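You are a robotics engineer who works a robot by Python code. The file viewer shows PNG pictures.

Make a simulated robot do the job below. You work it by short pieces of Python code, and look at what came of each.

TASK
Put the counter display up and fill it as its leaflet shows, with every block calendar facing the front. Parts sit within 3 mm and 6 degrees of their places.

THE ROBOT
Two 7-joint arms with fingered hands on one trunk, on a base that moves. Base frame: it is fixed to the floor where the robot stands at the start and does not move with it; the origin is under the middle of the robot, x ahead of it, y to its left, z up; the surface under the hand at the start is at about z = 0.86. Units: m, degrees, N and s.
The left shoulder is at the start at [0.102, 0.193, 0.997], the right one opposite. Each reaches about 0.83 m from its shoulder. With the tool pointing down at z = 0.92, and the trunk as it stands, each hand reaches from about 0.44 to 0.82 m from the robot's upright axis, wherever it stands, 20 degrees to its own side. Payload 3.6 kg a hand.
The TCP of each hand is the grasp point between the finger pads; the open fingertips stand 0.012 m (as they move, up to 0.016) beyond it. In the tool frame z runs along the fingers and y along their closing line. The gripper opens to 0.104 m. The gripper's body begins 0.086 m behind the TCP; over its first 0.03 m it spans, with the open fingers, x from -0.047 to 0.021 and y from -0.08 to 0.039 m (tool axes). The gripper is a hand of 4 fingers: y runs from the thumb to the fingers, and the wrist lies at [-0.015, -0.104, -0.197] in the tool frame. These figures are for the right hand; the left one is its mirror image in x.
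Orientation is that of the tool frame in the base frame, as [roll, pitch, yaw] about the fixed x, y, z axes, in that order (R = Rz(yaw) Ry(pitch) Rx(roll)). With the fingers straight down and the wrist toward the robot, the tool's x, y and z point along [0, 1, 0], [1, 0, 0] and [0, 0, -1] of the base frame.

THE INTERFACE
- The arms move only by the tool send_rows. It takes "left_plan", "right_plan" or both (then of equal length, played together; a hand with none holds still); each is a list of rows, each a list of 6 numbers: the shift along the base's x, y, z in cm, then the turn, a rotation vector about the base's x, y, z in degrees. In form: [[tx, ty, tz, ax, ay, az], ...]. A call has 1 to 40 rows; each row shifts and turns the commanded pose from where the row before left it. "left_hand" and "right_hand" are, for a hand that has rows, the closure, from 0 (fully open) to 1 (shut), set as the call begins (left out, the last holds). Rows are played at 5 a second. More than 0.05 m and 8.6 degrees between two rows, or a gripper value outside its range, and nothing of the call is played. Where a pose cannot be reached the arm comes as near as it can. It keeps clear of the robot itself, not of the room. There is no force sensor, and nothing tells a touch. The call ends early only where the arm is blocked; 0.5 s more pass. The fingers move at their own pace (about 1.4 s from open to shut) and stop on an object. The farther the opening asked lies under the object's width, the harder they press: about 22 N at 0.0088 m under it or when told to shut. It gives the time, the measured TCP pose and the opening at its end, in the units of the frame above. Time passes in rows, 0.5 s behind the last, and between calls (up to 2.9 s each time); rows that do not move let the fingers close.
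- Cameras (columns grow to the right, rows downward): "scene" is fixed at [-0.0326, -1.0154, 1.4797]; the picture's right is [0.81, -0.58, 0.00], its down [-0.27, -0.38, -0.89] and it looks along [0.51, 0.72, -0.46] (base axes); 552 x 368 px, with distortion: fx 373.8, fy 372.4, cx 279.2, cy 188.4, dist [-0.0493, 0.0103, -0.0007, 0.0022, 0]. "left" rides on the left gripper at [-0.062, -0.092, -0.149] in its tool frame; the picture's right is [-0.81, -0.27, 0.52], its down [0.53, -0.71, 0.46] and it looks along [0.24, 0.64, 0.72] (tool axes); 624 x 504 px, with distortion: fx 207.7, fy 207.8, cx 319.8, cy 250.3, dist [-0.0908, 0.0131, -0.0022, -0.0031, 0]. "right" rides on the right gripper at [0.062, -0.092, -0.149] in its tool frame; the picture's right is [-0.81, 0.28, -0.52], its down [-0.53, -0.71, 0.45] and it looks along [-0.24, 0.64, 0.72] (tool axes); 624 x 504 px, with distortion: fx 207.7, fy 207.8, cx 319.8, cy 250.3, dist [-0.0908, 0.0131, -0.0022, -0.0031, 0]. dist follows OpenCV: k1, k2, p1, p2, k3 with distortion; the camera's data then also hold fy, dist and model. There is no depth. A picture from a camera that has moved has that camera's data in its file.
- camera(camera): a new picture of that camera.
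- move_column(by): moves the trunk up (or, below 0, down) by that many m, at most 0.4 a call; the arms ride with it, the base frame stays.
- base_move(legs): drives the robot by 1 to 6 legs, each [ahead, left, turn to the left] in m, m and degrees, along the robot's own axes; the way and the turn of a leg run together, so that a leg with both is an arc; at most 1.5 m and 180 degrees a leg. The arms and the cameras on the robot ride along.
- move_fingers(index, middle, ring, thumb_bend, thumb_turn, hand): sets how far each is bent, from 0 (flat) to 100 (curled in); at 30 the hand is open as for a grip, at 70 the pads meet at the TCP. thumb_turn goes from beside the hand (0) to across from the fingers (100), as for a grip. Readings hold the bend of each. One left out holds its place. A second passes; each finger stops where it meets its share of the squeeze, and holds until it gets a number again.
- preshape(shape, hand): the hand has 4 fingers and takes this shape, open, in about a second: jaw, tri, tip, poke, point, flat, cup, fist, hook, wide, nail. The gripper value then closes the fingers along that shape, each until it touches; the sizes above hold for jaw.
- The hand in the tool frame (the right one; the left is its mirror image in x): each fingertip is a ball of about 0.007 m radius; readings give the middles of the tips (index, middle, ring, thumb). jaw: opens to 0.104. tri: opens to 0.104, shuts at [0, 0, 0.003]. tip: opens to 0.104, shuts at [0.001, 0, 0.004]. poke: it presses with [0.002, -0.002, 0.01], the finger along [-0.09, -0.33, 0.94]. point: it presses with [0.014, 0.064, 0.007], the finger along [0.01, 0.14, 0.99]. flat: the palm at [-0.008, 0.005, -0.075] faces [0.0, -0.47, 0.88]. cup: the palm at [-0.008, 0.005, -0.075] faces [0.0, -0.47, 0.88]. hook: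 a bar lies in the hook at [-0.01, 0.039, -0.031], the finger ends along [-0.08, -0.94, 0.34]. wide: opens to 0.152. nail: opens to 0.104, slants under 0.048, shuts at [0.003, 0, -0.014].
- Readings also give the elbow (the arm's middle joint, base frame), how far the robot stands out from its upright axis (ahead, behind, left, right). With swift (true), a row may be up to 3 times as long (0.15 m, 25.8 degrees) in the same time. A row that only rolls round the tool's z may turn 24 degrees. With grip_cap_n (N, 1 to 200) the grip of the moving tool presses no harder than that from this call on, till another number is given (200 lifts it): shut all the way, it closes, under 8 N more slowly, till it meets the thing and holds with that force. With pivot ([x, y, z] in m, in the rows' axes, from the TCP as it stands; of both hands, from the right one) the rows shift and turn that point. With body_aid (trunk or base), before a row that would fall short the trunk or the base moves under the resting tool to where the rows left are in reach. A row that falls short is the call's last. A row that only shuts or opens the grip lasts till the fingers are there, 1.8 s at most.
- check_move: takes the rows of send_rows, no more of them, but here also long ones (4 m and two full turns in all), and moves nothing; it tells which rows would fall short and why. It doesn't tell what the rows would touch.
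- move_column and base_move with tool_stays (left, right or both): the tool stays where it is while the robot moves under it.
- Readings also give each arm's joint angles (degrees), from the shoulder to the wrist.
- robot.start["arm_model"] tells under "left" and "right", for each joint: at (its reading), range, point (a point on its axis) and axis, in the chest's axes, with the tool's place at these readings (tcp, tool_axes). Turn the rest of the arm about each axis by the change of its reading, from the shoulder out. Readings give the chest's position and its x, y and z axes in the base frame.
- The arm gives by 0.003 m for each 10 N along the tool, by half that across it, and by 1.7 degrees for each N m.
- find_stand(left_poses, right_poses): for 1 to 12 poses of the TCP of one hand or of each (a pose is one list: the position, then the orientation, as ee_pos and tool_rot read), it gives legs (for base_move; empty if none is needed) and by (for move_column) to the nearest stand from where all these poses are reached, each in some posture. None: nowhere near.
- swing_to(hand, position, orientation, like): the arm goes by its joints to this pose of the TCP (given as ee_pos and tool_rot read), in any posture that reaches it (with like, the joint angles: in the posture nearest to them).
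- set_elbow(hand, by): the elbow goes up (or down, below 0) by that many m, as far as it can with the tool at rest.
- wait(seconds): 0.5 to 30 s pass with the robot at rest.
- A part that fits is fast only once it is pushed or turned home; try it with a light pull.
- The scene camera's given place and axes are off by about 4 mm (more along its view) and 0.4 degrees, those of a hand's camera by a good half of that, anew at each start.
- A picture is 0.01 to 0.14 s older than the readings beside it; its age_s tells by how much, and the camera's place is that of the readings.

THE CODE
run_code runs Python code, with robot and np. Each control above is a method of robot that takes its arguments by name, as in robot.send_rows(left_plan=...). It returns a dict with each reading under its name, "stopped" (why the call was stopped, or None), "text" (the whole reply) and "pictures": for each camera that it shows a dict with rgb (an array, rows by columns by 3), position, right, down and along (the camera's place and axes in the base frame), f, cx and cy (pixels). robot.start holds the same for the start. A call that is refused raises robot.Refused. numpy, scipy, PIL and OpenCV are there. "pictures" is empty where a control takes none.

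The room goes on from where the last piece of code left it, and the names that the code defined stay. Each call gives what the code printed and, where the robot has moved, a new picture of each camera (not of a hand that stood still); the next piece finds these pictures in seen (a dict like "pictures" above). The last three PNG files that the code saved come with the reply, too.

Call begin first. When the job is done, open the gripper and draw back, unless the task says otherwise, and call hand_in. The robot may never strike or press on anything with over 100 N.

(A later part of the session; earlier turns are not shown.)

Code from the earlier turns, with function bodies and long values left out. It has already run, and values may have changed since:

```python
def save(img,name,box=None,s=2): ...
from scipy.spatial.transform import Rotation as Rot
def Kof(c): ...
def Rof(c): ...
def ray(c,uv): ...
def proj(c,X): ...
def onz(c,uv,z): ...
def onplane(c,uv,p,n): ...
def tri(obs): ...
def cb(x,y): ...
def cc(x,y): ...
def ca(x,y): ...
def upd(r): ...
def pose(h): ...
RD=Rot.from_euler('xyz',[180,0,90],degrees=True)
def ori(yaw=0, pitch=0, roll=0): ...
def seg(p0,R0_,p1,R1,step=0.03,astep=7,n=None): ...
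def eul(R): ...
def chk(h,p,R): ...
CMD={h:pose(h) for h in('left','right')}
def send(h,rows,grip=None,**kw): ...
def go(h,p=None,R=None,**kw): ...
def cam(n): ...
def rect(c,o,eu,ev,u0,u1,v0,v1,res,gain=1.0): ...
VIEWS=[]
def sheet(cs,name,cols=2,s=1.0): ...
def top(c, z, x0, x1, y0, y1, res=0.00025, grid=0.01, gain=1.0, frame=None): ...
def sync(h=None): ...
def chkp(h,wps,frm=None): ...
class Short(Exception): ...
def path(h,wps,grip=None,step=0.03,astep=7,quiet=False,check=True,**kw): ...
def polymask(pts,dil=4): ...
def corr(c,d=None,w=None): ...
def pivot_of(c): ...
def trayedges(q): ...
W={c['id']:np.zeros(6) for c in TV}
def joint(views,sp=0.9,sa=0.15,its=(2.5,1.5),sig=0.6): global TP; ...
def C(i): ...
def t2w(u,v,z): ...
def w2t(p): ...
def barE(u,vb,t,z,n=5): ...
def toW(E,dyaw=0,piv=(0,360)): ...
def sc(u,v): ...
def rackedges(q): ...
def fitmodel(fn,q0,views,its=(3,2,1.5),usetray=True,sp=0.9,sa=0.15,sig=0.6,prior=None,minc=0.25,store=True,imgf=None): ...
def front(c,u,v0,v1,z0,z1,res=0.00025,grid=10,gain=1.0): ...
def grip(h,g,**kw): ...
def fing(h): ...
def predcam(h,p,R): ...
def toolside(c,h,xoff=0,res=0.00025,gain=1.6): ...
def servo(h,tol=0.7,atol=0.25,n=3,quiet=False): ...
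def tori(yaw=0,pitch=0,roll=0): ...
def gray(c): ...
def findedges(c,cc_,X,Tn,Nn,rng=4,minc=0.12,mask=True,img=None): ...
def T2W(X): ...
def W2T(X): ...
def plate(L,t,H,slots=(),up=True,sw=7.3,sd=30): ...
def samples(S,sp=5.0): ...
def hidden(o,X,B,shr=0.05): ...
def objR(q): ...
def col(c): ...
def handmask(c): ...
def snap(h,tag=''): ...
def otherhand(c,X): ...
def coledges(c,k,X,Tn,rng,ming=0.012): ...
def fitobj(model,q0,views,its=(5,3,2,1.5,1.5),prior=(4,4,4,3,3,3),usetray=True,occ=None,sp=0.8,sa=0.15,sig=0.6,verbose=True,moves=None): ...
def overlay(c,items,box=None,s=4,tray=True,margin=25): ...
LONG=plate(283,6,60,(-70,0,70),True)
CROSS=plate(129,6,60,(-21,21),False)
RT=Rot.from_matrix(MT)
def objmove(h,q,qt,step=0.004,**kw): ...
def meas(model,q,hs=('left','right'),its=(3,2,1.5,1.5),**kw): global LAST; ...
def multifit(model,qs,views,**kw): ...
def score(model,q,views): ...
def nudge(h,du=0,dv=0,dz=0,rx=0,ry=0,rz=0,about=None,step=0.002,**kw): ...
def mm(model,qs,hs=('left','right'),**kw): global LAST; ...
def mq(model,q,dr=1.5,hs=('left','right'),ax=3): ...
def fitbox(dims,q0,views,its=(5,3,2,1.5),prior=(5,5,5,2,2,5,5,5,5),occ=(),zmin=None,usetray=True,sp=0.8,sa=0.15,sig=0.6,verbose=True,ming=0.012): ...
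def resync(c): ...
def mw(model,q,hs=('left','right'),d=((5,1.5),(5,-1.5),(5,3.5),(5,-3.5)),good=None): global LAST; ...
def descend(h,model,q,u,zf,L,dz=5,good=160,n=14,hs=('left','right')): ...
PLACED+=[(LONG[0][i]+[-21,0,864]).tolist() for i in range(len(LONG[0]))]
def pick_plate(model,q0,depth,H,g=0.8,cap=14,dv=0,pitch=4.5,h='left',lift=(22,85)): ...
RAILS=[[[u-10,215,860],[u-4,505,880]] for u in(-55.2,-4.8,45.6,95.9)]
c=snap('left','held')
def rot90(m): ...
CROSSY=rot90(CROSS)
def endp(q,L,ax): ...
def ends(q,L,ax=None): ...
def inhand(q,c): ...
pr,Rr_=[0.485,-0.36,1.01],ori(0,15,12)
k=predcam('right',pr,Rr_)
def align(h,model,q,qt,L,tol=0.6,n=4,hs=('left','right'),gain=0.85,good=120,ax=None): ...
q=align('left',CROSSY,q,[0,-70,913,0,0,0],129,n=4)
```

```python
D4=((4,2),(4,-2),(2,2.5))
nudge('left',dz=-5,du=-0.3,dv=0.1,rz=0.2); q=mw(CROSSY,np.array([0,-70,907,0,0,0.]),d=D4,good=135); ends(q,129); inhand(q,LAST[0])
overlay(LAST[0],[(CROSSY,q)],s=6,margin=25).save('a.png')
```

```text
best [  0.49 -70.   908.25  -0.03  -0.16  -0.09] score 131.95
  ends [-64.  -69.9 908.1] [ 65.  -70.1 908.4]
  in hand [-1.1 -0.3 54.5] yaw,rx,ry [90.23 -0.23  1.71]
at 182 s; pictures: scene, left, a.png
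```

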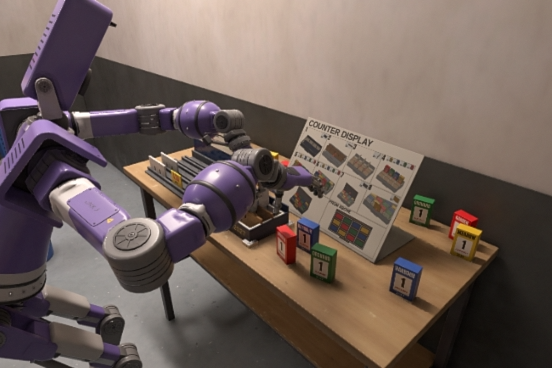

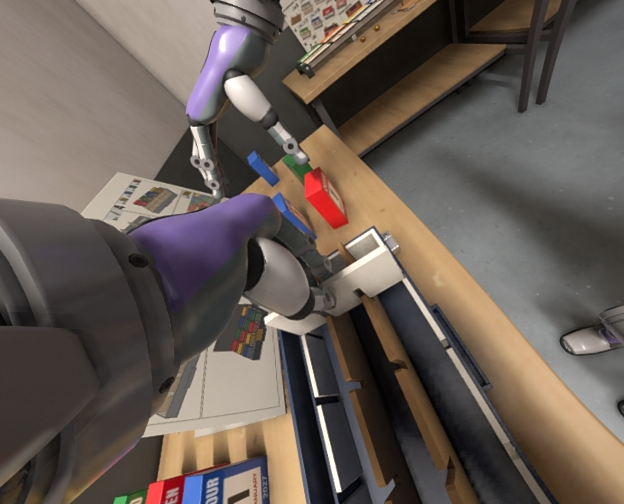

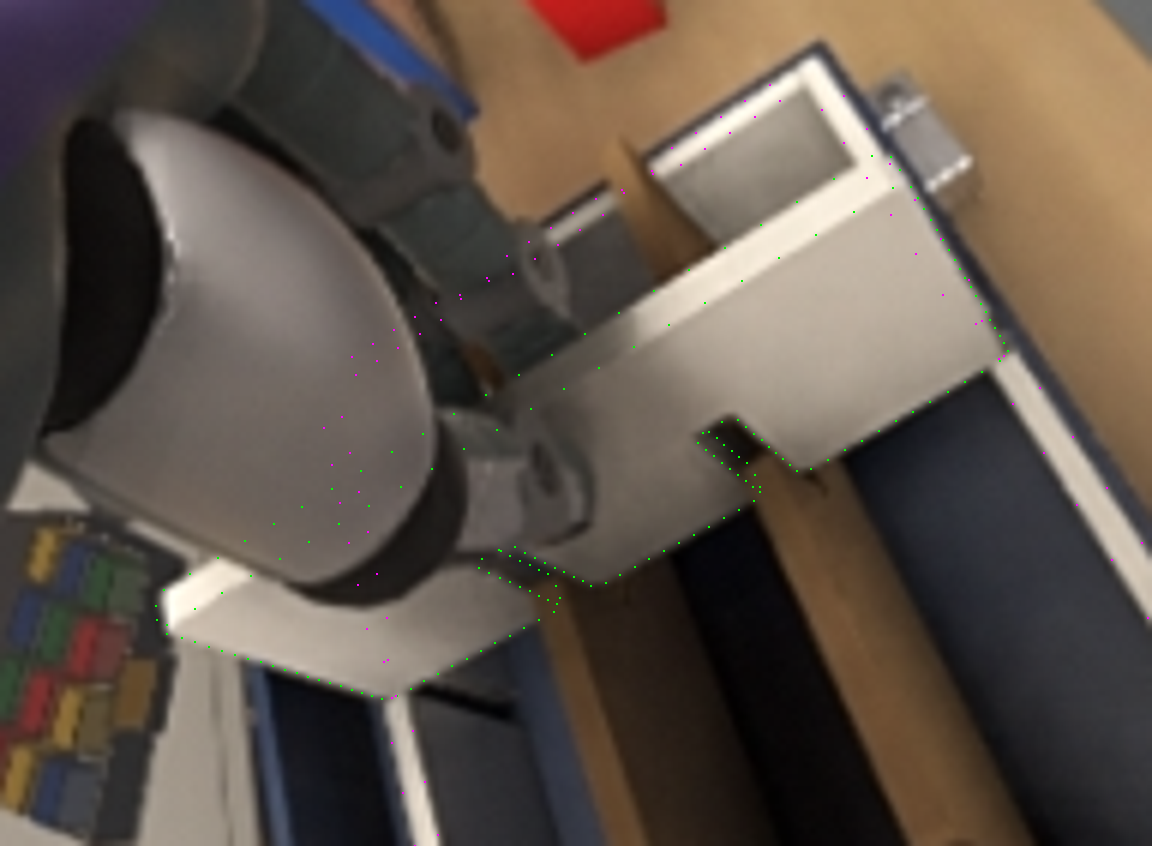

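```python
def descendx(h,model,q,v,zf,dz=6,good=90,n=14,hs=('left','right')):
    for i in range(n):
        if q[2]<zf+0.8 and abs(q[4])<0.6: break
        z=max(zf-0.3,q[2]-(dz if abs(q[4])<1.5 else 2.5))
        ub=np.clip(q[4]*0.3,-0.6,0.6)
        qt=np.array([ub,v,z,0,0,0.]); objmove(h,q,qt,step=0.002); q=mw(model,qt,hs,d=((4,2),(4,-2),(2,2.5),(2,5)),good=good); ends(q,129)
        if abs(q[4])>4 or q[2]-z>3: print('stop'); break
    inhand(q,LAST[0]); return q
q=descendx('left',CROSSY,q,-70,870)
overlay(LAST[0],[(CROSSY,q)],s=6,margin=25).save('a.png'); overlay(LAST[1],[(CROSSY,q)],s=6,margin=25).save('b.png')
```

```text
fit  [  1.03 -70.26 904.13   0.11  -3.99   0.47] score 116
  ends [-63.3 -70.8 899.6] [ 65.4 -69.7 908.6]
left at [ 0.4516 -0.1994  0.9545] [178.0, 3.9, 5.9] err mm [-3.5 -0.1  2.6] deg [-0.1 -0.  -0.3] w 0.0011 j [115  -2 -81  59 101 -61 -26]
fit  [  1.17 -70.13 901.73  -0.23  -6.09   0.44] score 113
  ends [-63.  -70.6 894.9] [ 65.3 -69.6 908.6]
stop
  in hand [ 6.5  0.1 53.1] yaw,rx,ry [91.13  9.9   1.65]
at 185 s; pictures: scene, left, a.png, b.png
```

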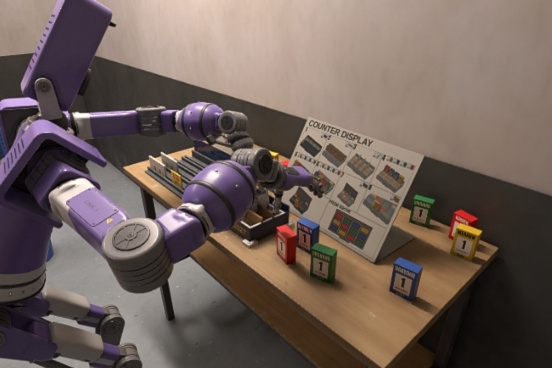

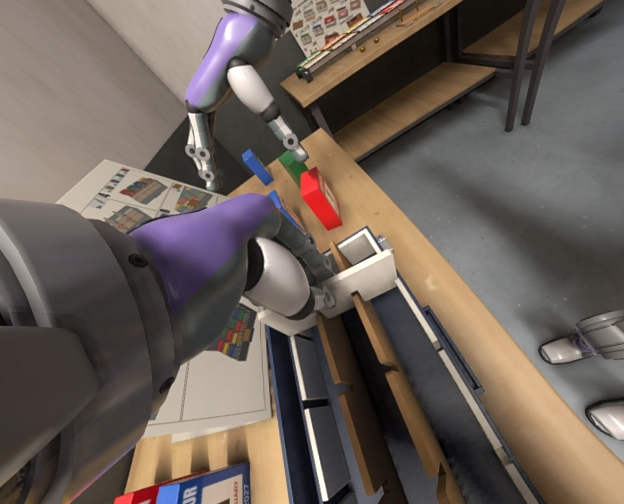

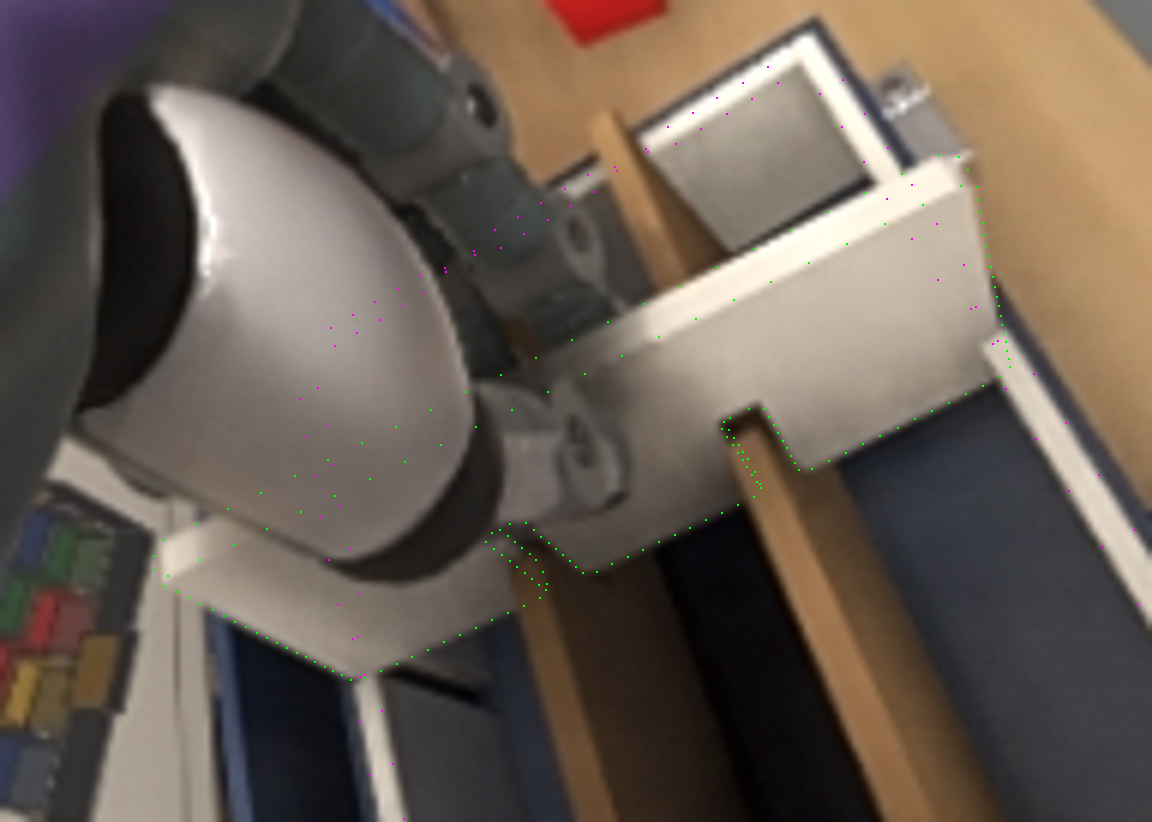

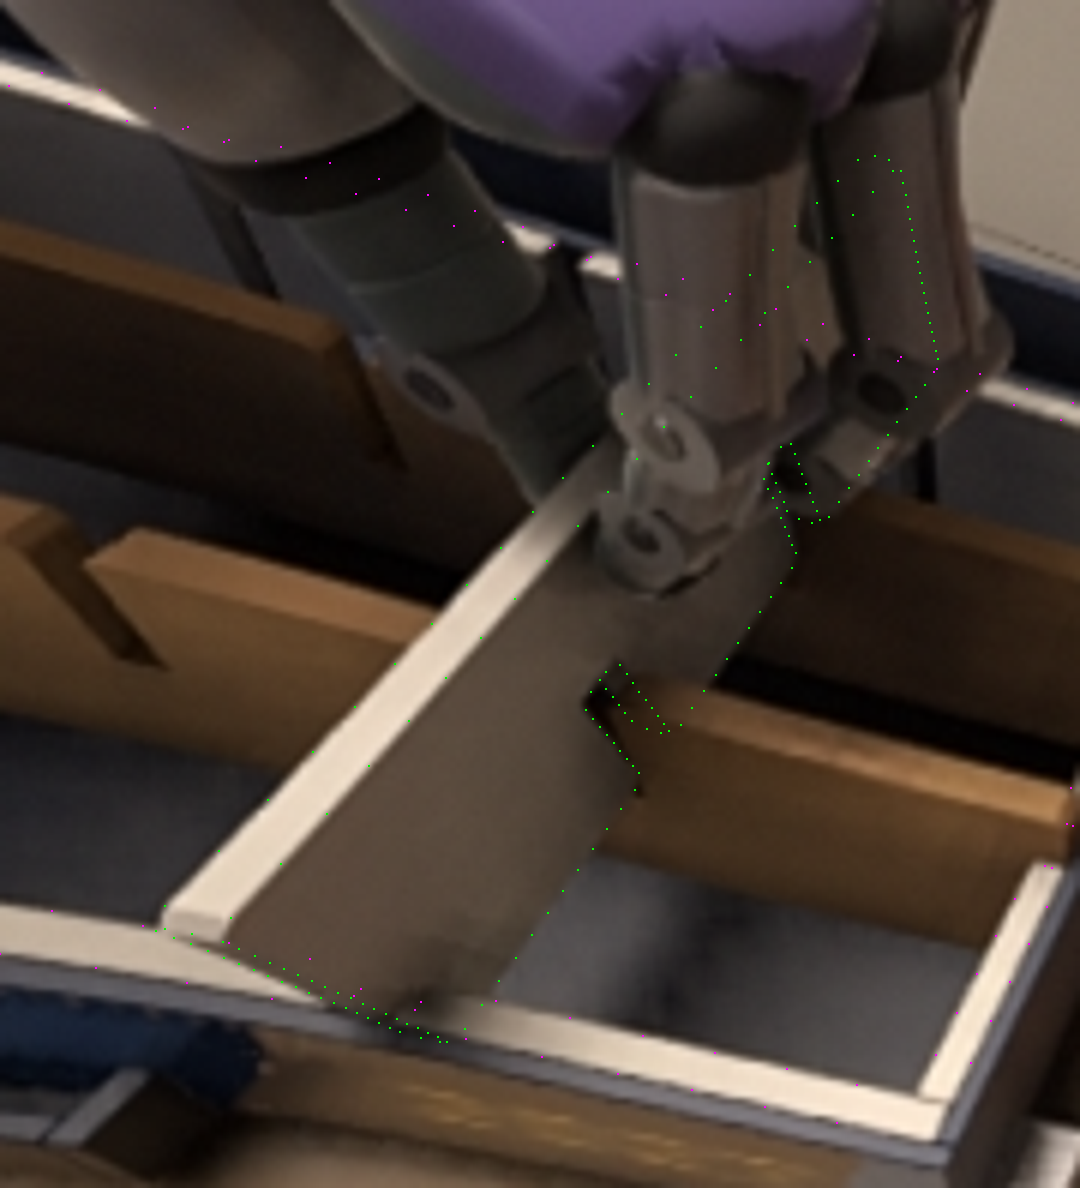

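```python
nudge('left',du=-3,dz=2.6); q=mw(CROSSY,q,d=D4,good=100); ends(q,129); inhand(q,LAST[0])
qt=np.array([-0.4,-70,907.5,0,-2,0]); objmove('left',q,qt,step=0.002); q=mw(CROSSY,qt,d=D4,good=115); ends(q,129); inhand(q,LAST[0])
```

```text
fit  [  1.19 -70.05 903.15  -0.12  -5.16   0.05] score 114
  ends [-63.  -70.1 897.4] [ 65.4 -70.  909. ]
  in hand [ 6.4  0.1 53.3] yaw,rx,ry [90.63  9.05  1.78]
fit  [ -0.64 -70.23 906.11   0.44   1.44  -0.82] score 129
  ends [-65.1 -69.3 907.7] [ 63.8 -71.1 904.5]
  in hand [ 4.4 -0.4 54.2] yaw,rx,ry [89.49  5.58  2.38]
at 186 s; pictures: scene, left
```

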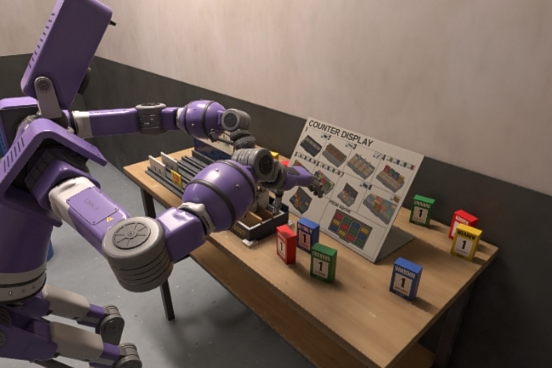

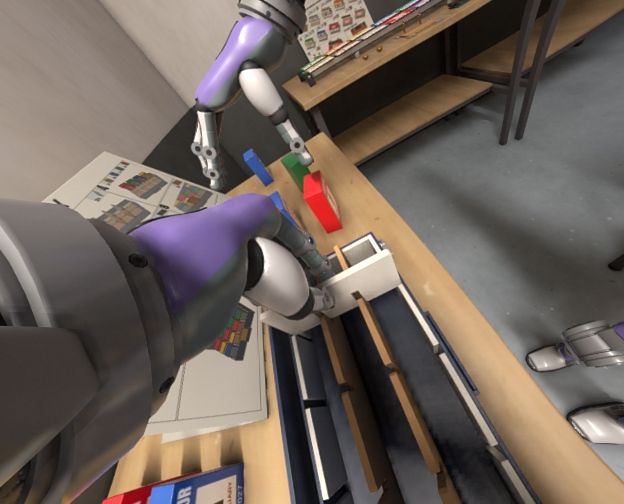

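```python
qt=np.array([0.2,-70,903.5,0,0,0]); objmove('left',q,qt,step=0.0015); q=mw(CROSSY,qt,d=D4,good=115); ends(q,129); inhand(q,LAST[0])
if abs(q[4])<1.5 and q[2]<905: q=descendx('left',CROSSY,q,-70,870,dz=5)
```

```text
best [ -0.82 -70.25 903.7    0.32   1.72  -0.75] score 122.19
  ends [-65.3 -69.4 905.6] [ 63.6 -71.1 901.8]
  in hand [ 3.4 -0.3 54.6] yaw,rx,ry [89.16  4.04  2.34]
at 187 s; pictures: scene
```

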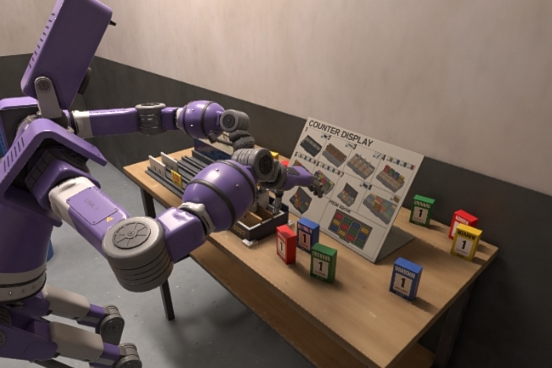

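```python
def descendx(h,model,q,v,zf,dz=6,good=90,n=12,hs=('left','right'),hp=54):
    for i in range(n):
        if q[2]<zf+0.8 and abs(q[4])<0.8: break
        z=max(zf-0.3,q[2]-(dz if abs(q[4])<2 else 3))
        pin=q[:3]+objR(q)[:,2]*hp
        nudge(h,du=np.clip(-pin[0]*0.5+q[4]*0.35,-1.2,1.2),dv=np.clip((v-pin[1])*0.7,-1,1),dz=z-q[2],ry=np.clip(-q[4]*0.5,-1,1),rz=np.clip(-q[5]*0.5,-.5,.5))
        qt=np.array([0,v,z,0,q[4]*0.5,0.]); q=mw(model,qt,hs,d=((4,2),(4,-2),(2,2.5),(2,5)),good=good); ends(q,129)
        if abs(q[4])>4 or q[2]-z>3: print('stop'); break
    inhand(q,LAST[0]); return q
nudge('left',ry=-3,du=0.3); q=mw(CROSSY,np.array([0,-70,903.5,0,0,0]),d=D4,good=115); ends(q,129); inhand(q,LAST[0])
q=descendx('left',CROSSY,q,-70,870,dz=5)
```

```text
best [ -0.83 -70.28 903.2   -0.28   0.83  -0.84] score 121.36
  ends [-65.3 -69.3 904.1] [ 63.7 -71.2 902.3]
  in hand [ 1.5 -0.  54.5] yaw,rx,ry [89.    2.04  1.82]
fit  [ -0.58 -70.4  899.24  -0.92   0.51  -0.59] score 111
  ends [-65.1 -69.7 899.8] [ 63.9 -71.1 898.7]
fit  [ -0.71 -70.34 893.9   -0.21   0.98  -0.69] score 106
  ends [-65.2 -69.6 895. ] [ 63.8 -71.1 892.8]
fit  [ -0.62 -70.3  888.93  -0.     0.73  -0.72] score 99
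  ends [-65.1 -69.5 889.7] [ 63.9 -71.1 888.1]
fit  [ -0.62 -70.2  883.97  -0.32   1.28  -0.52] score 98
  ends [-65.1 -69.6 885.4] [ 63.9 -70.8 882.5]
fit  [  0.26 -69.86 878.39  -0.91  -0.17   0.1 ] score 92
  ends [-64.2 -70.  878.2] [ 64.8 -69.7 878.6]
fit  [ -0.41 -70.45 872.91  -0.44   0.46  -0.66] score 91
  ends [-64.9 -69.7 873.4] [ 64.1 -71.2 872.4]
fit  [ -0.08 -70.02 870.12  -0.39   0.06  -0.25] score 91
  ends [-64.6 -69.7 870.2] [ 64.4 -70.3 870.1]
  in hand [-1.4 -0.8 54.4] yaw,rx,ry [87.84  0.51  1.78]
at 194 s; pictures: scene, left
```

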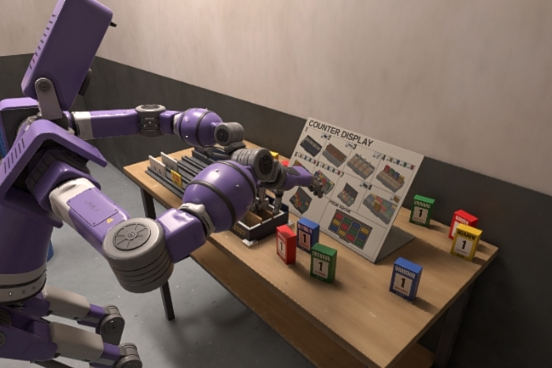

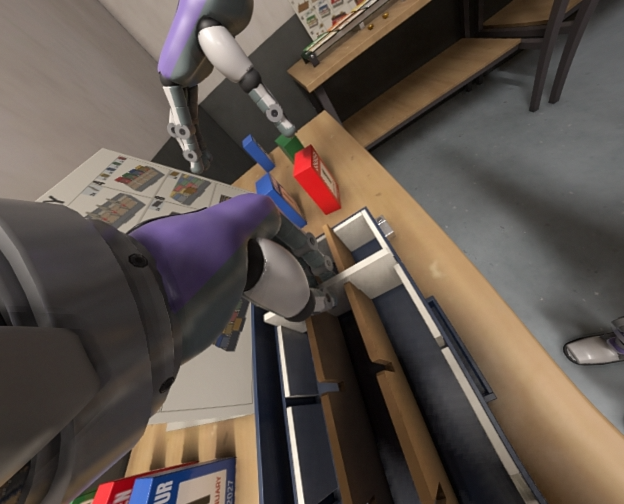

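```python
nudge('left',dz=-6,du=-0.3); q=mw(CROSSY,np.array([0,-70,864.3,0,0,0]),d=D4,good=80); ends(q,129); inhand(q,LAST[0])
grip('left',0.87); nudge('left',dz=40,step=0.01)
q=mw(CROSSY,np.array([0,-70,864,0,0,0]),d=D4,good=80); ends(q,129)
overlay(LAST[0],[(CROSSY,q)],s=6,margin=25).save('a.png'); overlay(LAST[1],[(CROSSY,q)],s=6,margin=25).save('b.png')
```

```text
fit  [ -0.45 -70.39 864.09  -0.47   0.4   -0.55] score 82
  ends [-64.9 -69.8 864.5] [ 64.1 -71.  863.6]
  in hand [-1.7 -0.7 54.7] yaw,rx,ry [87.55  0.15  1.73]
fit  [ -0.1  -70.08 864.59   0.02  -0.1   -0.33] score 110
  ends [-64.6 -69.7 864.5] [ 64.4 -70.4 864.7]
at 198 s; pictures: scene, left, a.png, b.png
```

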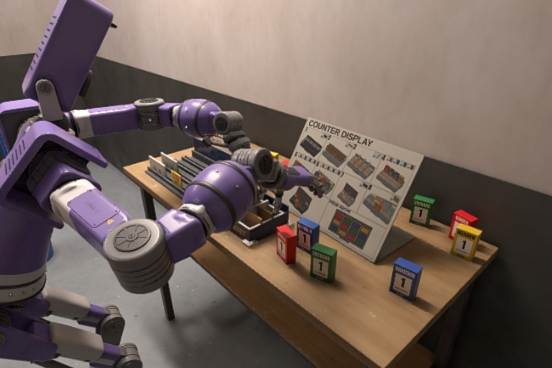

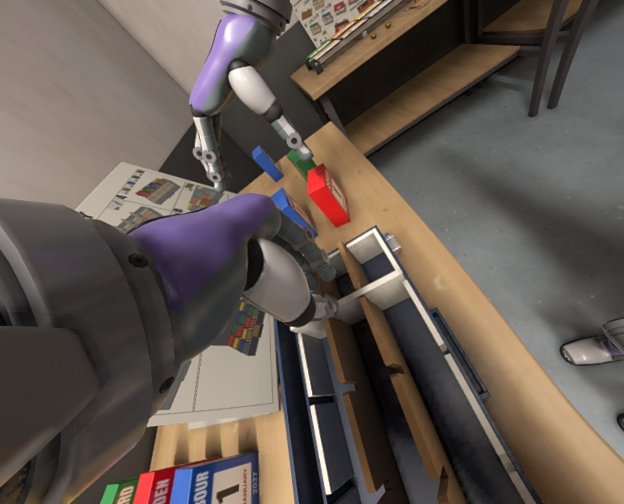

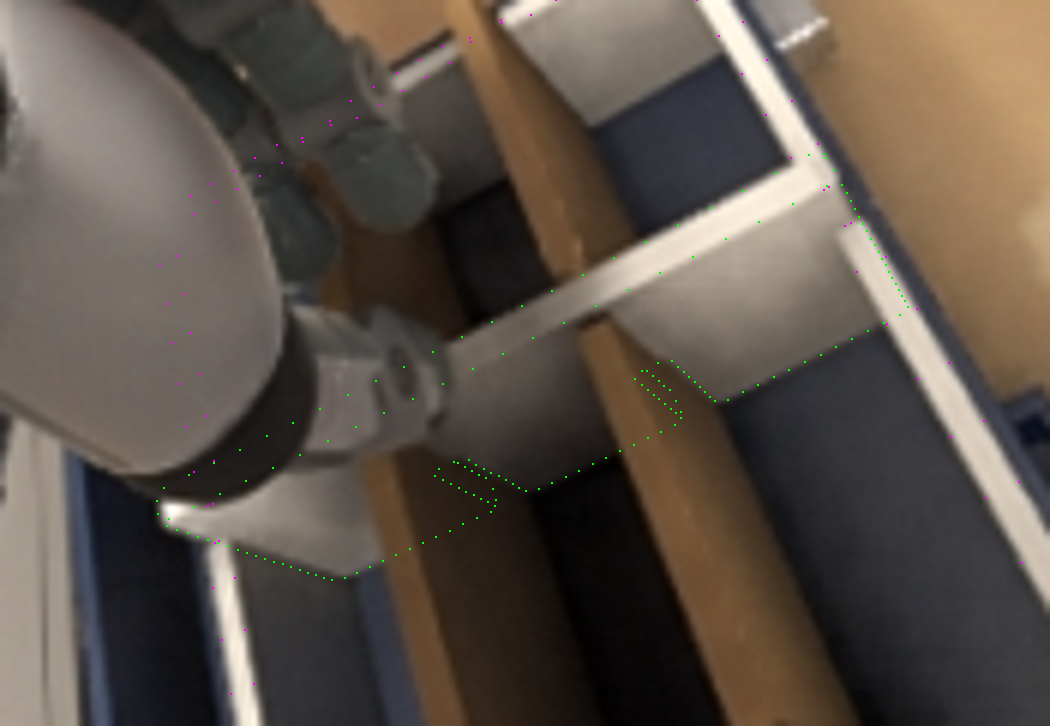

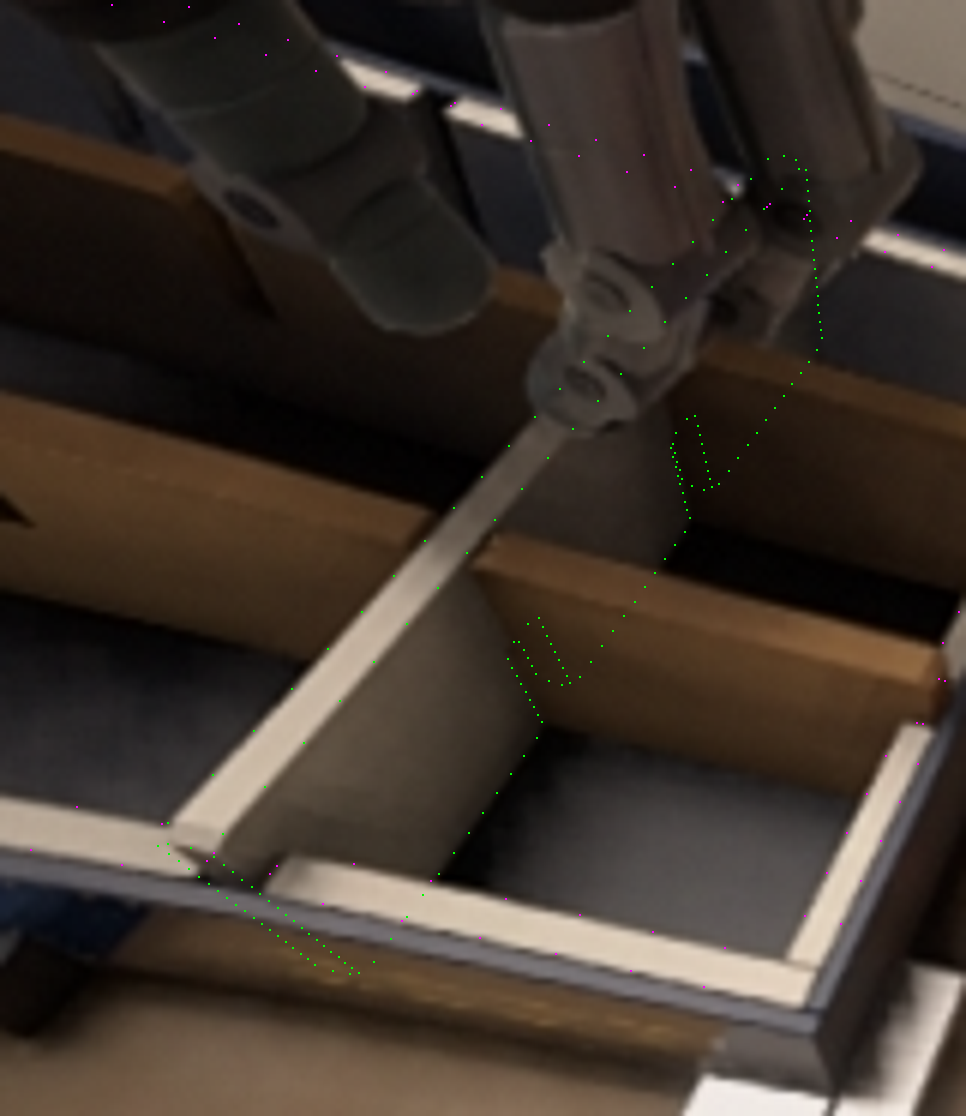

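```python
PLACED+=[(CROSSY[0][i]+[0,-70,864]).tolist() for i in range(len(CROSSY[0]))]
resync(LAST[0])
path('left',[(t2w(0,-70,1000),None,0.02),(t2w(-4,200,1010),tori(-20,4.5)),(t2w(-4,434.9,1000),tori(0,4.5))],quiet=True)
pick_plate(CROSS,np.array([-4.8,434.9,867,0,0,0.]),6,60,cap=13,dv=-0.7)
go('right',t2w(14,-165,1010),ori(0,15,15))
path('left',[(t2w(-4,220,1010),tori(-30,4.5)),(t2w(0,0,1010),tori(-90,4.5)),(t2w(0,0,988),None,0.01)])
q=mw(CROSSY,np.array([0,0,934,0,0,0.]),d=((5,3),(5,-3),(3,3),(3,-3))); ends(q,129); inhand(q,LAST[0])
overlay(LAST[0],[(CROSSY,q)],s=5,margin=35).save('a.png'); overlay(LAST[1],[(CROSSY,q)],s=5,margin=35).save('b.png')
```

```text
q [ -4.82 435.13 867.1   -0.02   0.11   0.02] sd [0.28 0.28 0.29 0.1  0.27 0.1 ] [(191, 80, 0, [0.3, -1.6, -0.7, -0.0, -0.0, -0.1])] cost/n 0.11
tcp [ -5.4701 433.0511 952.7769]
left at [0.3913 0.3043 0.9225] [175.3, -0.2, 96.4] err mm [0.3 1.4 1.5] deg [ 0.2 -0.2 -0.2] w 0.0195 j [ 124   84 -102  132   47  -62   66]
left tri w 0.0023 [68.0, 69.0, 98.0, 70.0, 100.0] [[-0.0089, 0.0089, 0.0045], [0.0081, 0.0083, 0.0038], [0.025, -0.0069, -0.0602], [0.0, -0.0068, 0.0026]]
left at [0.3909 0.3046 1.0086] [175.6, -0.4, 96.4] err mm [-0.1  1.7  2.6] deg [ 0.4  0.1 -0.2] w 0.0023 j [132  83 -92 131  63 -73  58]
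left tri w 0.0023 [69.0, 69.0, 100.0, 70.0, 100.0] [[-0.0086, 0.0078, 0.0044], [0.0081, 0.0083, 0.0038], [0.0253, -0.0056, -0.0662], [0.0, -0.0068, 0.0026]]
right at [ 0.4782 -0.2895  1.01  ] [165.1, -14.8, 89.8] err mm [0.4 0.8 0. ] deg [-0.2  0.1 -0.2] w 0.1037 j [  74   73  -34  117 -120   58 -132]
left at [ 0.4456 -0.1251  0.9891] [175.6, -0.4, 6.4] err mm [0.7 2.9 1.1] deg [ 0.1 -0.4 -0.2] w 0.0021 j [122  15 -86  81 104 -55 -21]
best [  1.83   2.59 935.63   2.28  -0.79  -0.64] score 151.61
  ends [-62.7   3.3 934.8] [ 66.3   1.8 936.5]
  in hand [-0.3 -3.1 54.7] yaw,rx,ry [89.61  0.6   6.73]
at 216 s; pictures: scene, right, left, a.png, b.png
```

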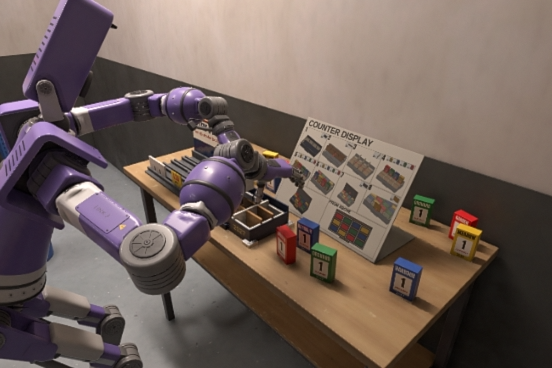

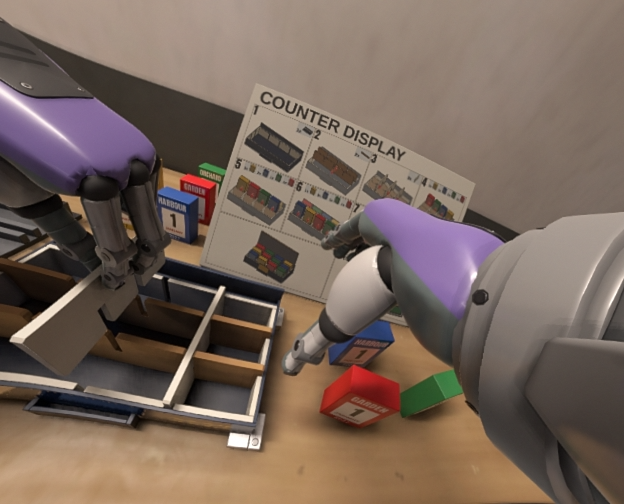

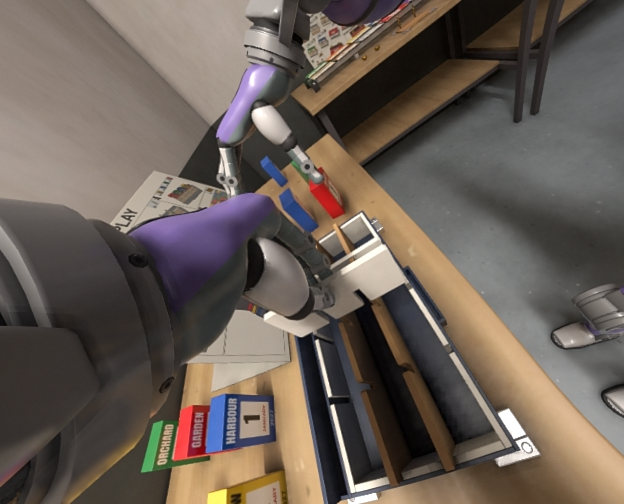

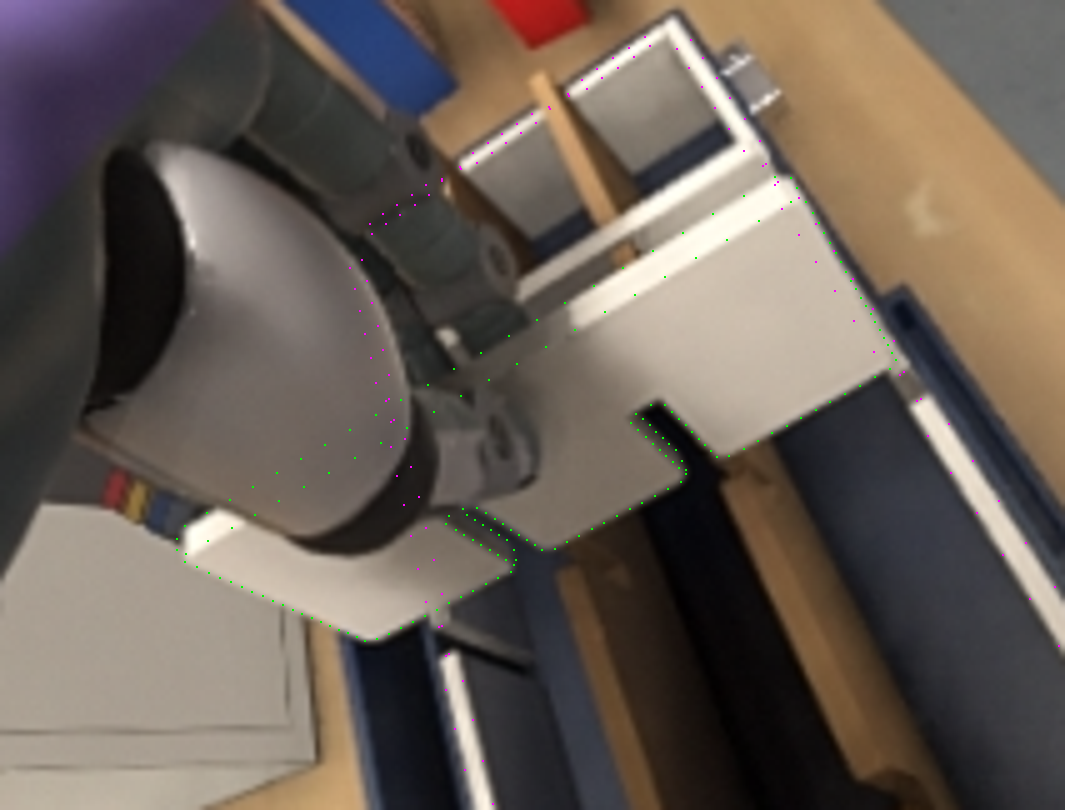

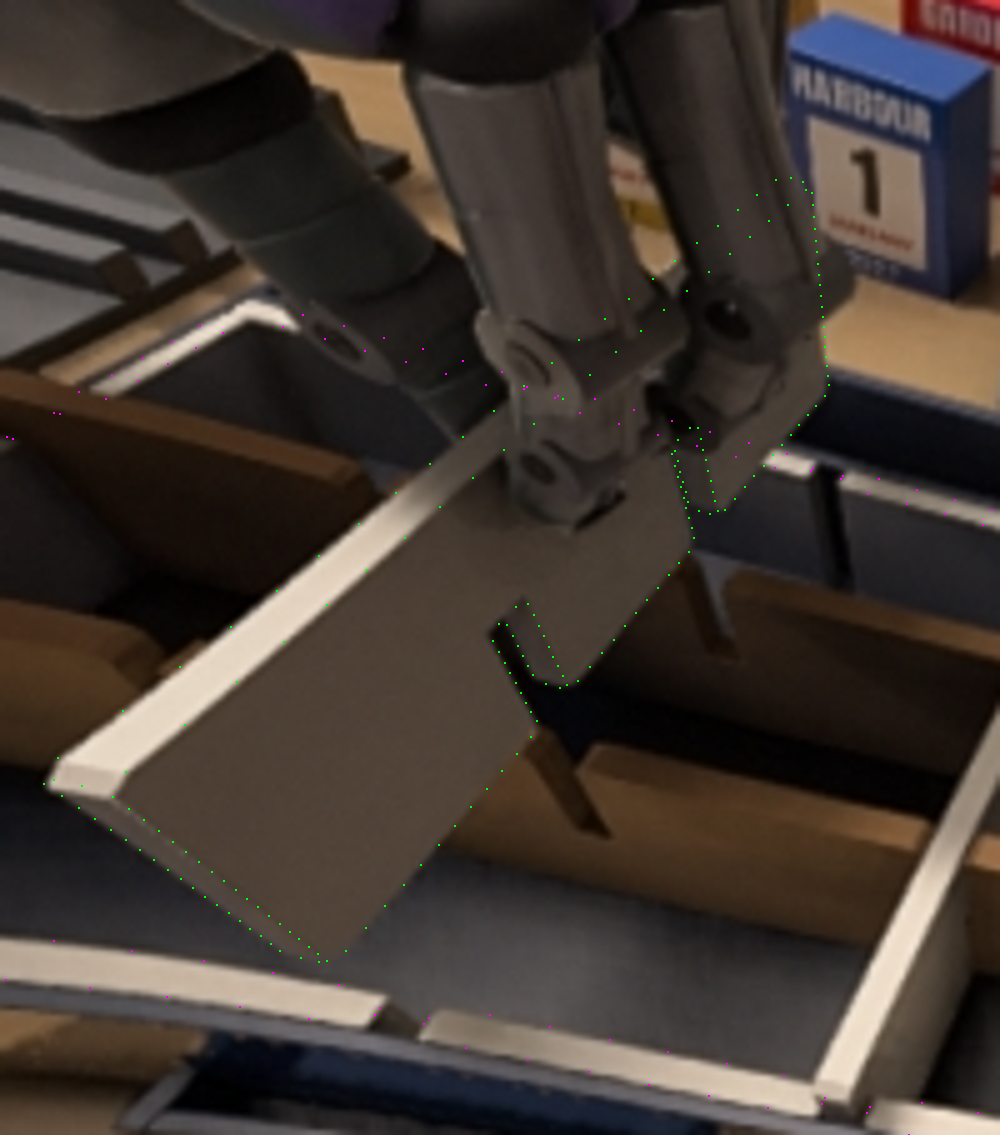

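```python
q=align('left',CROSSY,q,[0,0,927,0,0,0],129,n=2,tol=0.8)
q=align('left',CROSSY,q,[-0.1,0,913,0,0,0],129,n=5,tol=0.5)
e=endp(q,129,0)
if np.abs(e[:,1]).max()<0.7 and abs(q[0])<0.7:
    nudge('left',dz=906.5-q[2],du=-q[0]*0.7-0.1,dv=-q[1]*0.7); q=mw(CROSSY,np.array([0,0,906.5,0,0,0.]),d=D4,good=125); ends(q,129); inhand(q,LAST[0])
```

```text
left at [ 0.4464 -0.1258  0.9814] [173.4, 0.5, 6.9] err mm [2.5 2.8 2. ] deg [ 0.2 -0.3 -0.3] w 0.0017 j [120  16 -85  82 104 -53 -21]
fit  [  0.36  -0.14 927.25   0.27   0.16  -1.  ] score 155
  ends [-64.1   1.  927.4] [ 64.8  -1.3 927.1]
  in hand [-0.6 -3.1 54.8] yaw,rx,ry [88.77  0.35  6.78]
fit  [ -0.48   0.15 926.41  -0.03   0.31  -0.45] score 153
  ends [-65.    0.7 926.8] [ 64.   -0.4 926.1]
  in hand [-0.7 -3.2 54.7] yaw,rx,ry [88.63  0.16  6.78]
fit  [ -0.11  -0.54 913.66  -0.2    0.05   0.15] score 144
  ends [-64.6  -0.7 913.7] [ 64.4  -0.4 913.6]
  in hand [-0.6 -3.1 54.7] yaw,rx,ry [88.77  0.36  6.72]
fit  [  0.1   -0.3  913.13  -0.14  -0.07   0.65] score 142
  ends [-64.4  -1.  913. ] [ 64.6   0.4 913.2]
  in hand [-0.7 -3.1 54.5] yaw,rx,ry [88.88  0.3   6.57]
fit  [  0.19  -1.7  912.55  -1.88  -0.73   3.11] score 133
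  ends [-64.2  -5.2 911.8] [ 64.6   1.8 913.3]
  in hand [-0.3 -1.4 54.8] yaw,rx,ry [92.04  0.82  4.74]
fit  [  0.05   0.69 913.29   0.29   0.18  -0.02] score 135
  ends [-64.5   0.7 913.5] [ 64.5   0.7 913.1]
  in hand [-0.1 -1.4 54.8] yaw,rx,ry [91.87  0.9   4.82]
fit  [  0.16   0.11 913.12   0.14  -0.25  -0.21] score 138
  ends [-64.3   0.4 912.8] [ 64.7  -0.1 913.4]
  in hand [ 0.1 -1.5 54.7] yaw,rx,ry [91.71  0.94  4.98]
fit  [ -0.34  -0.24 906.51   0.07  -0.15  -0.14] score 128
  ends [-64.8  -0.1 906.3] [ 64.2  -0.4 906.7]
  in hand [-0.  -1.5 54.8] yaw,rx,ry [91.75  0.84  4.92]
at 222 s; pictures: scene, left
```

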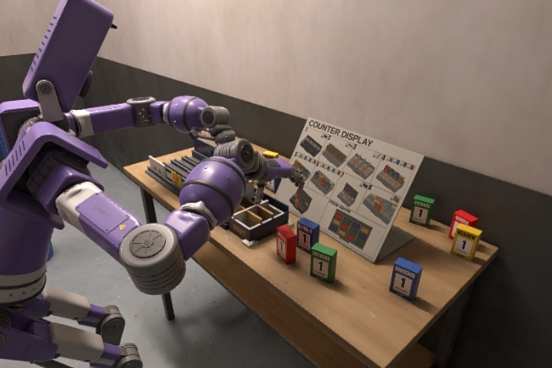

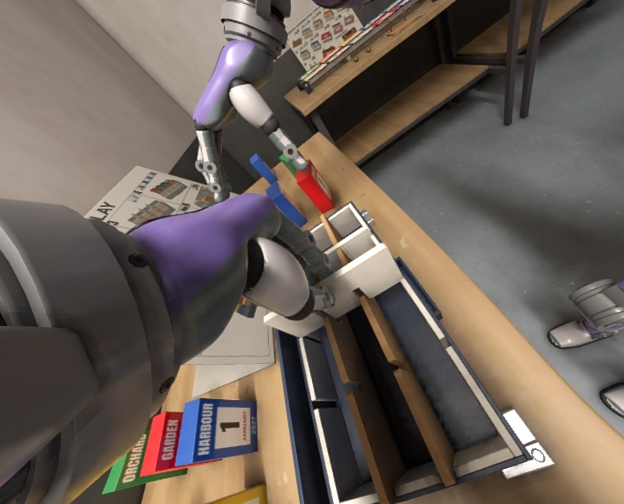

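```python
q=descendx('left',CROSSY,q,0,864.3,dz=6,good=80)
if q[2]<866:
    grip('left',0.87); nudge('left',dz=40,step=0.01)
    q=mw(CROSSY,np.array([0,0,864,0,0,0]),d=D4,good=80); ends(q,129)
    overlay(LAST[1],[(CROSSY,q)],s=5,margin=45).save('b.png')
```

```text
fit  [ -0.12   0.22 900.07  -0.23   0.16  -0.27] score 114
  ends [-64.6   0.5 900.3] [ 64.4  -0.1 899.9]
fit  [ -0.55  -0.39 894.89  -0.56   1.25  -0.63] score 115
  ends [-65.    0.3 896.3] [ 63.9  -1.1 893.5]
fit  [  0.24  -0.27 887.81  -0.41   0.5   -0.49] score 99
  ends [-64.3   0.3 888.4] [ 64.7  -0.8 887.2]
fit  [  0.2   -0.13 882.14  -0.11   0.48  -0.47] score 92
  ends [-64.3   0.4 882.7] [ 64.7  -0.7 881.6]
fit  [  0.22  -0.04 876.56  -0.14  -0.    -0.41] score 92
  ends [-64.3   0.4 876.6] [ 64.7  -0.5 876.6]
fit  [  0.29   0.3  870.87  -0.17  -0.13  -0.02] score 85
  ends [-64.2   0.3 870.7] [ 64.8   0.3 871. ]
best [ -0.13  -0.17 864.6   -0.34   0.09  -0.42] score 72.6
  ends [-64.6   0.3 864.7] [ 64.4  -0.6 864.5]
  in hand [-1.  -1.3 55.3] yaw,rx,ry [90.57 -0.45  4.52]
fit  [ -0.04   0.4  864.63   0.16  -0.09  -0.03] score 97
  ends [-64.5   0.4 864.5] [ 64.5   0.4 864.7]
at 232 s; pictures: scene, left, b.png
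```

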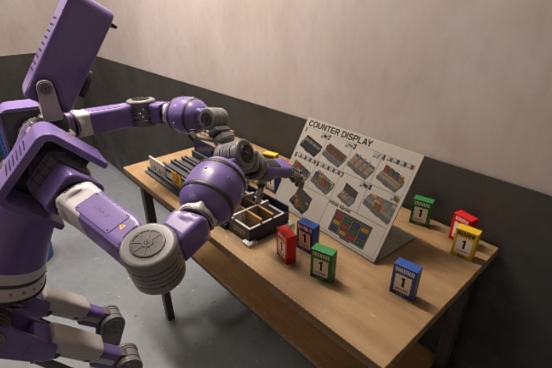

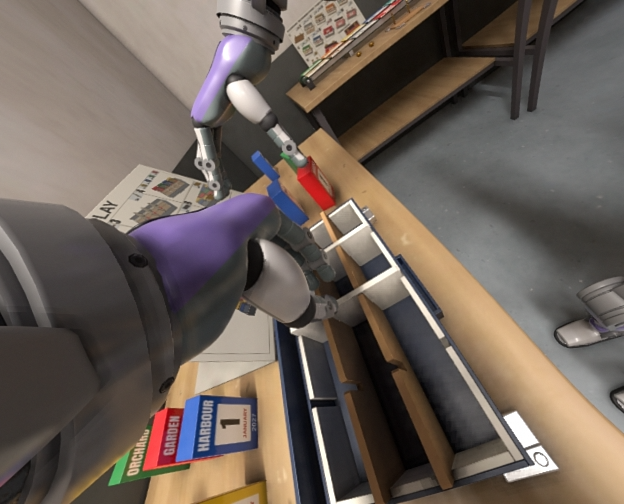

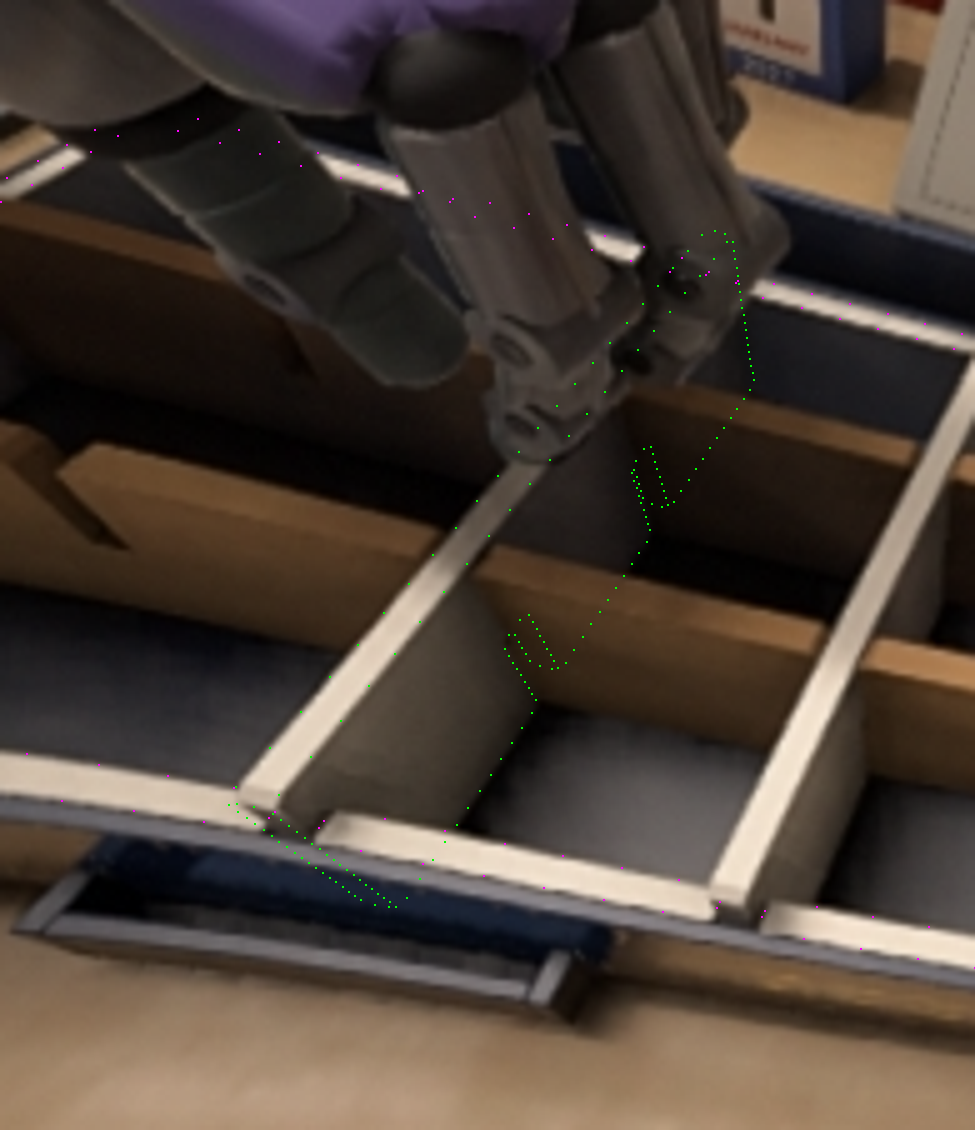

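```python
PLACED+=[(CROSSY[0][i]+[0,0,864]).tolist() for i in range(len(CROSSY[0]))]
resync(LAST[0])
path('left',[(t2w(0,0,1000),None,0.02),(t2w(-20,230,1010),tori(-20,4.5)),(t2w(-54,434.7,1000),tori(0,2))],quiet=True)
pick_plate(CROSS,np.array([-55.2,434.7,867,0,0,0.]),6,60,cap=13,dv=-0.7,pitch=2,lift=(22,80))
go('right',t2w(14,-100,1010),ori(0,15,15))
path('left',[(t2w(-20,260,1010),tori(-30,3)),(t2w(0,70,1010),tori(-90,3)),(t2w(0,69,988),None,0.01)])
q=mw(CROSSY,np.array([0,70,934,0,0,0.]),d=((5,3),(5,-3),(3,3),(3,-3))); ends(q,129); inhand(q,LAST[0])
overlay(LAST[0],[(CROSSY,q)],s=4,margin=35).save('a.png'); overlay(LAST[1],[(CROSSY,q)],s=4,margin=35).save('b.png')
```

```text
q [-55.11 434.87 867.    -0.02   0.07  -0.01] sd [0.28 0.28 0.29 0.1  0.26 0.09] [(226, 81, 0, [-0.5, -1.3, -0.0, -0.0, 0.0, 0.0])] cost/n 0.09
tcp [-53.9803 433.5739 955.6945]
left at [0.3415 0.2974 0.9203] [178.0, 0.0, 96.8] err mm [ 0.6  0.5 -0.7] deg [ 0.  -0.   0.2] w 0.0199 j [ 124   90 -101  141   49  -67   67]
left tri w 0.0003 [69.0, 70.0, 99.0, 69.0, 100.0] [[-0.0089, 0.0062, 0.0055], [0.0083, 0.0076, 0.0033], [0.025, -0.0067, -0.0611], [0.0005, -0.0095, 0.0028]]
left at [0.3425 0.296  1.0017] [178.0, 0.0, 96.8] err mm [ 1.6 -0.9  0.7] deg [ 0.  -0.   0.2] w 0.0 j [132  89 -89 140  67 -77  60]
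left tri w 0.0 [69.0, 70.0, 100.0, 69.0, 100.0] [[-0.0089, 0.0062, 0.0055], [0.0094, 0.0068, 0.0041], [0.0251, -0.0039, -0.0662], [0.0005, -0.0095, 0.0028]]
right at [ 0.4701 -0.2256  1.0104] [165.1, -14.8, 89.8] err mm [-0.2  0.1  0.4] deg [-0.2  0.1 -0.2] w 0.1037 j [  79   65  -36  124 -128   69 -123]
left at [ 0.4375 -0.0592  0.988 ] [177.2, 0.0, 6.8] err mm [0.6 0.2 0. ] deg [0.2 0.  0.2] w 0.0 j [120  26 -84  90 104 -58 -22]
best [  2.65  71.47 936.03   1.93  -1.16  -2.92] score 148.37
  ends [-61.8  74.8 934.8] [ 67.1  68.2 937.3]
  in hand [ 1.9 -2.8 52.9] yaw,rx,ry [86.97  1.39  4.73]
at 249 s; pictures: scene, right, left, a.png, b.png
```

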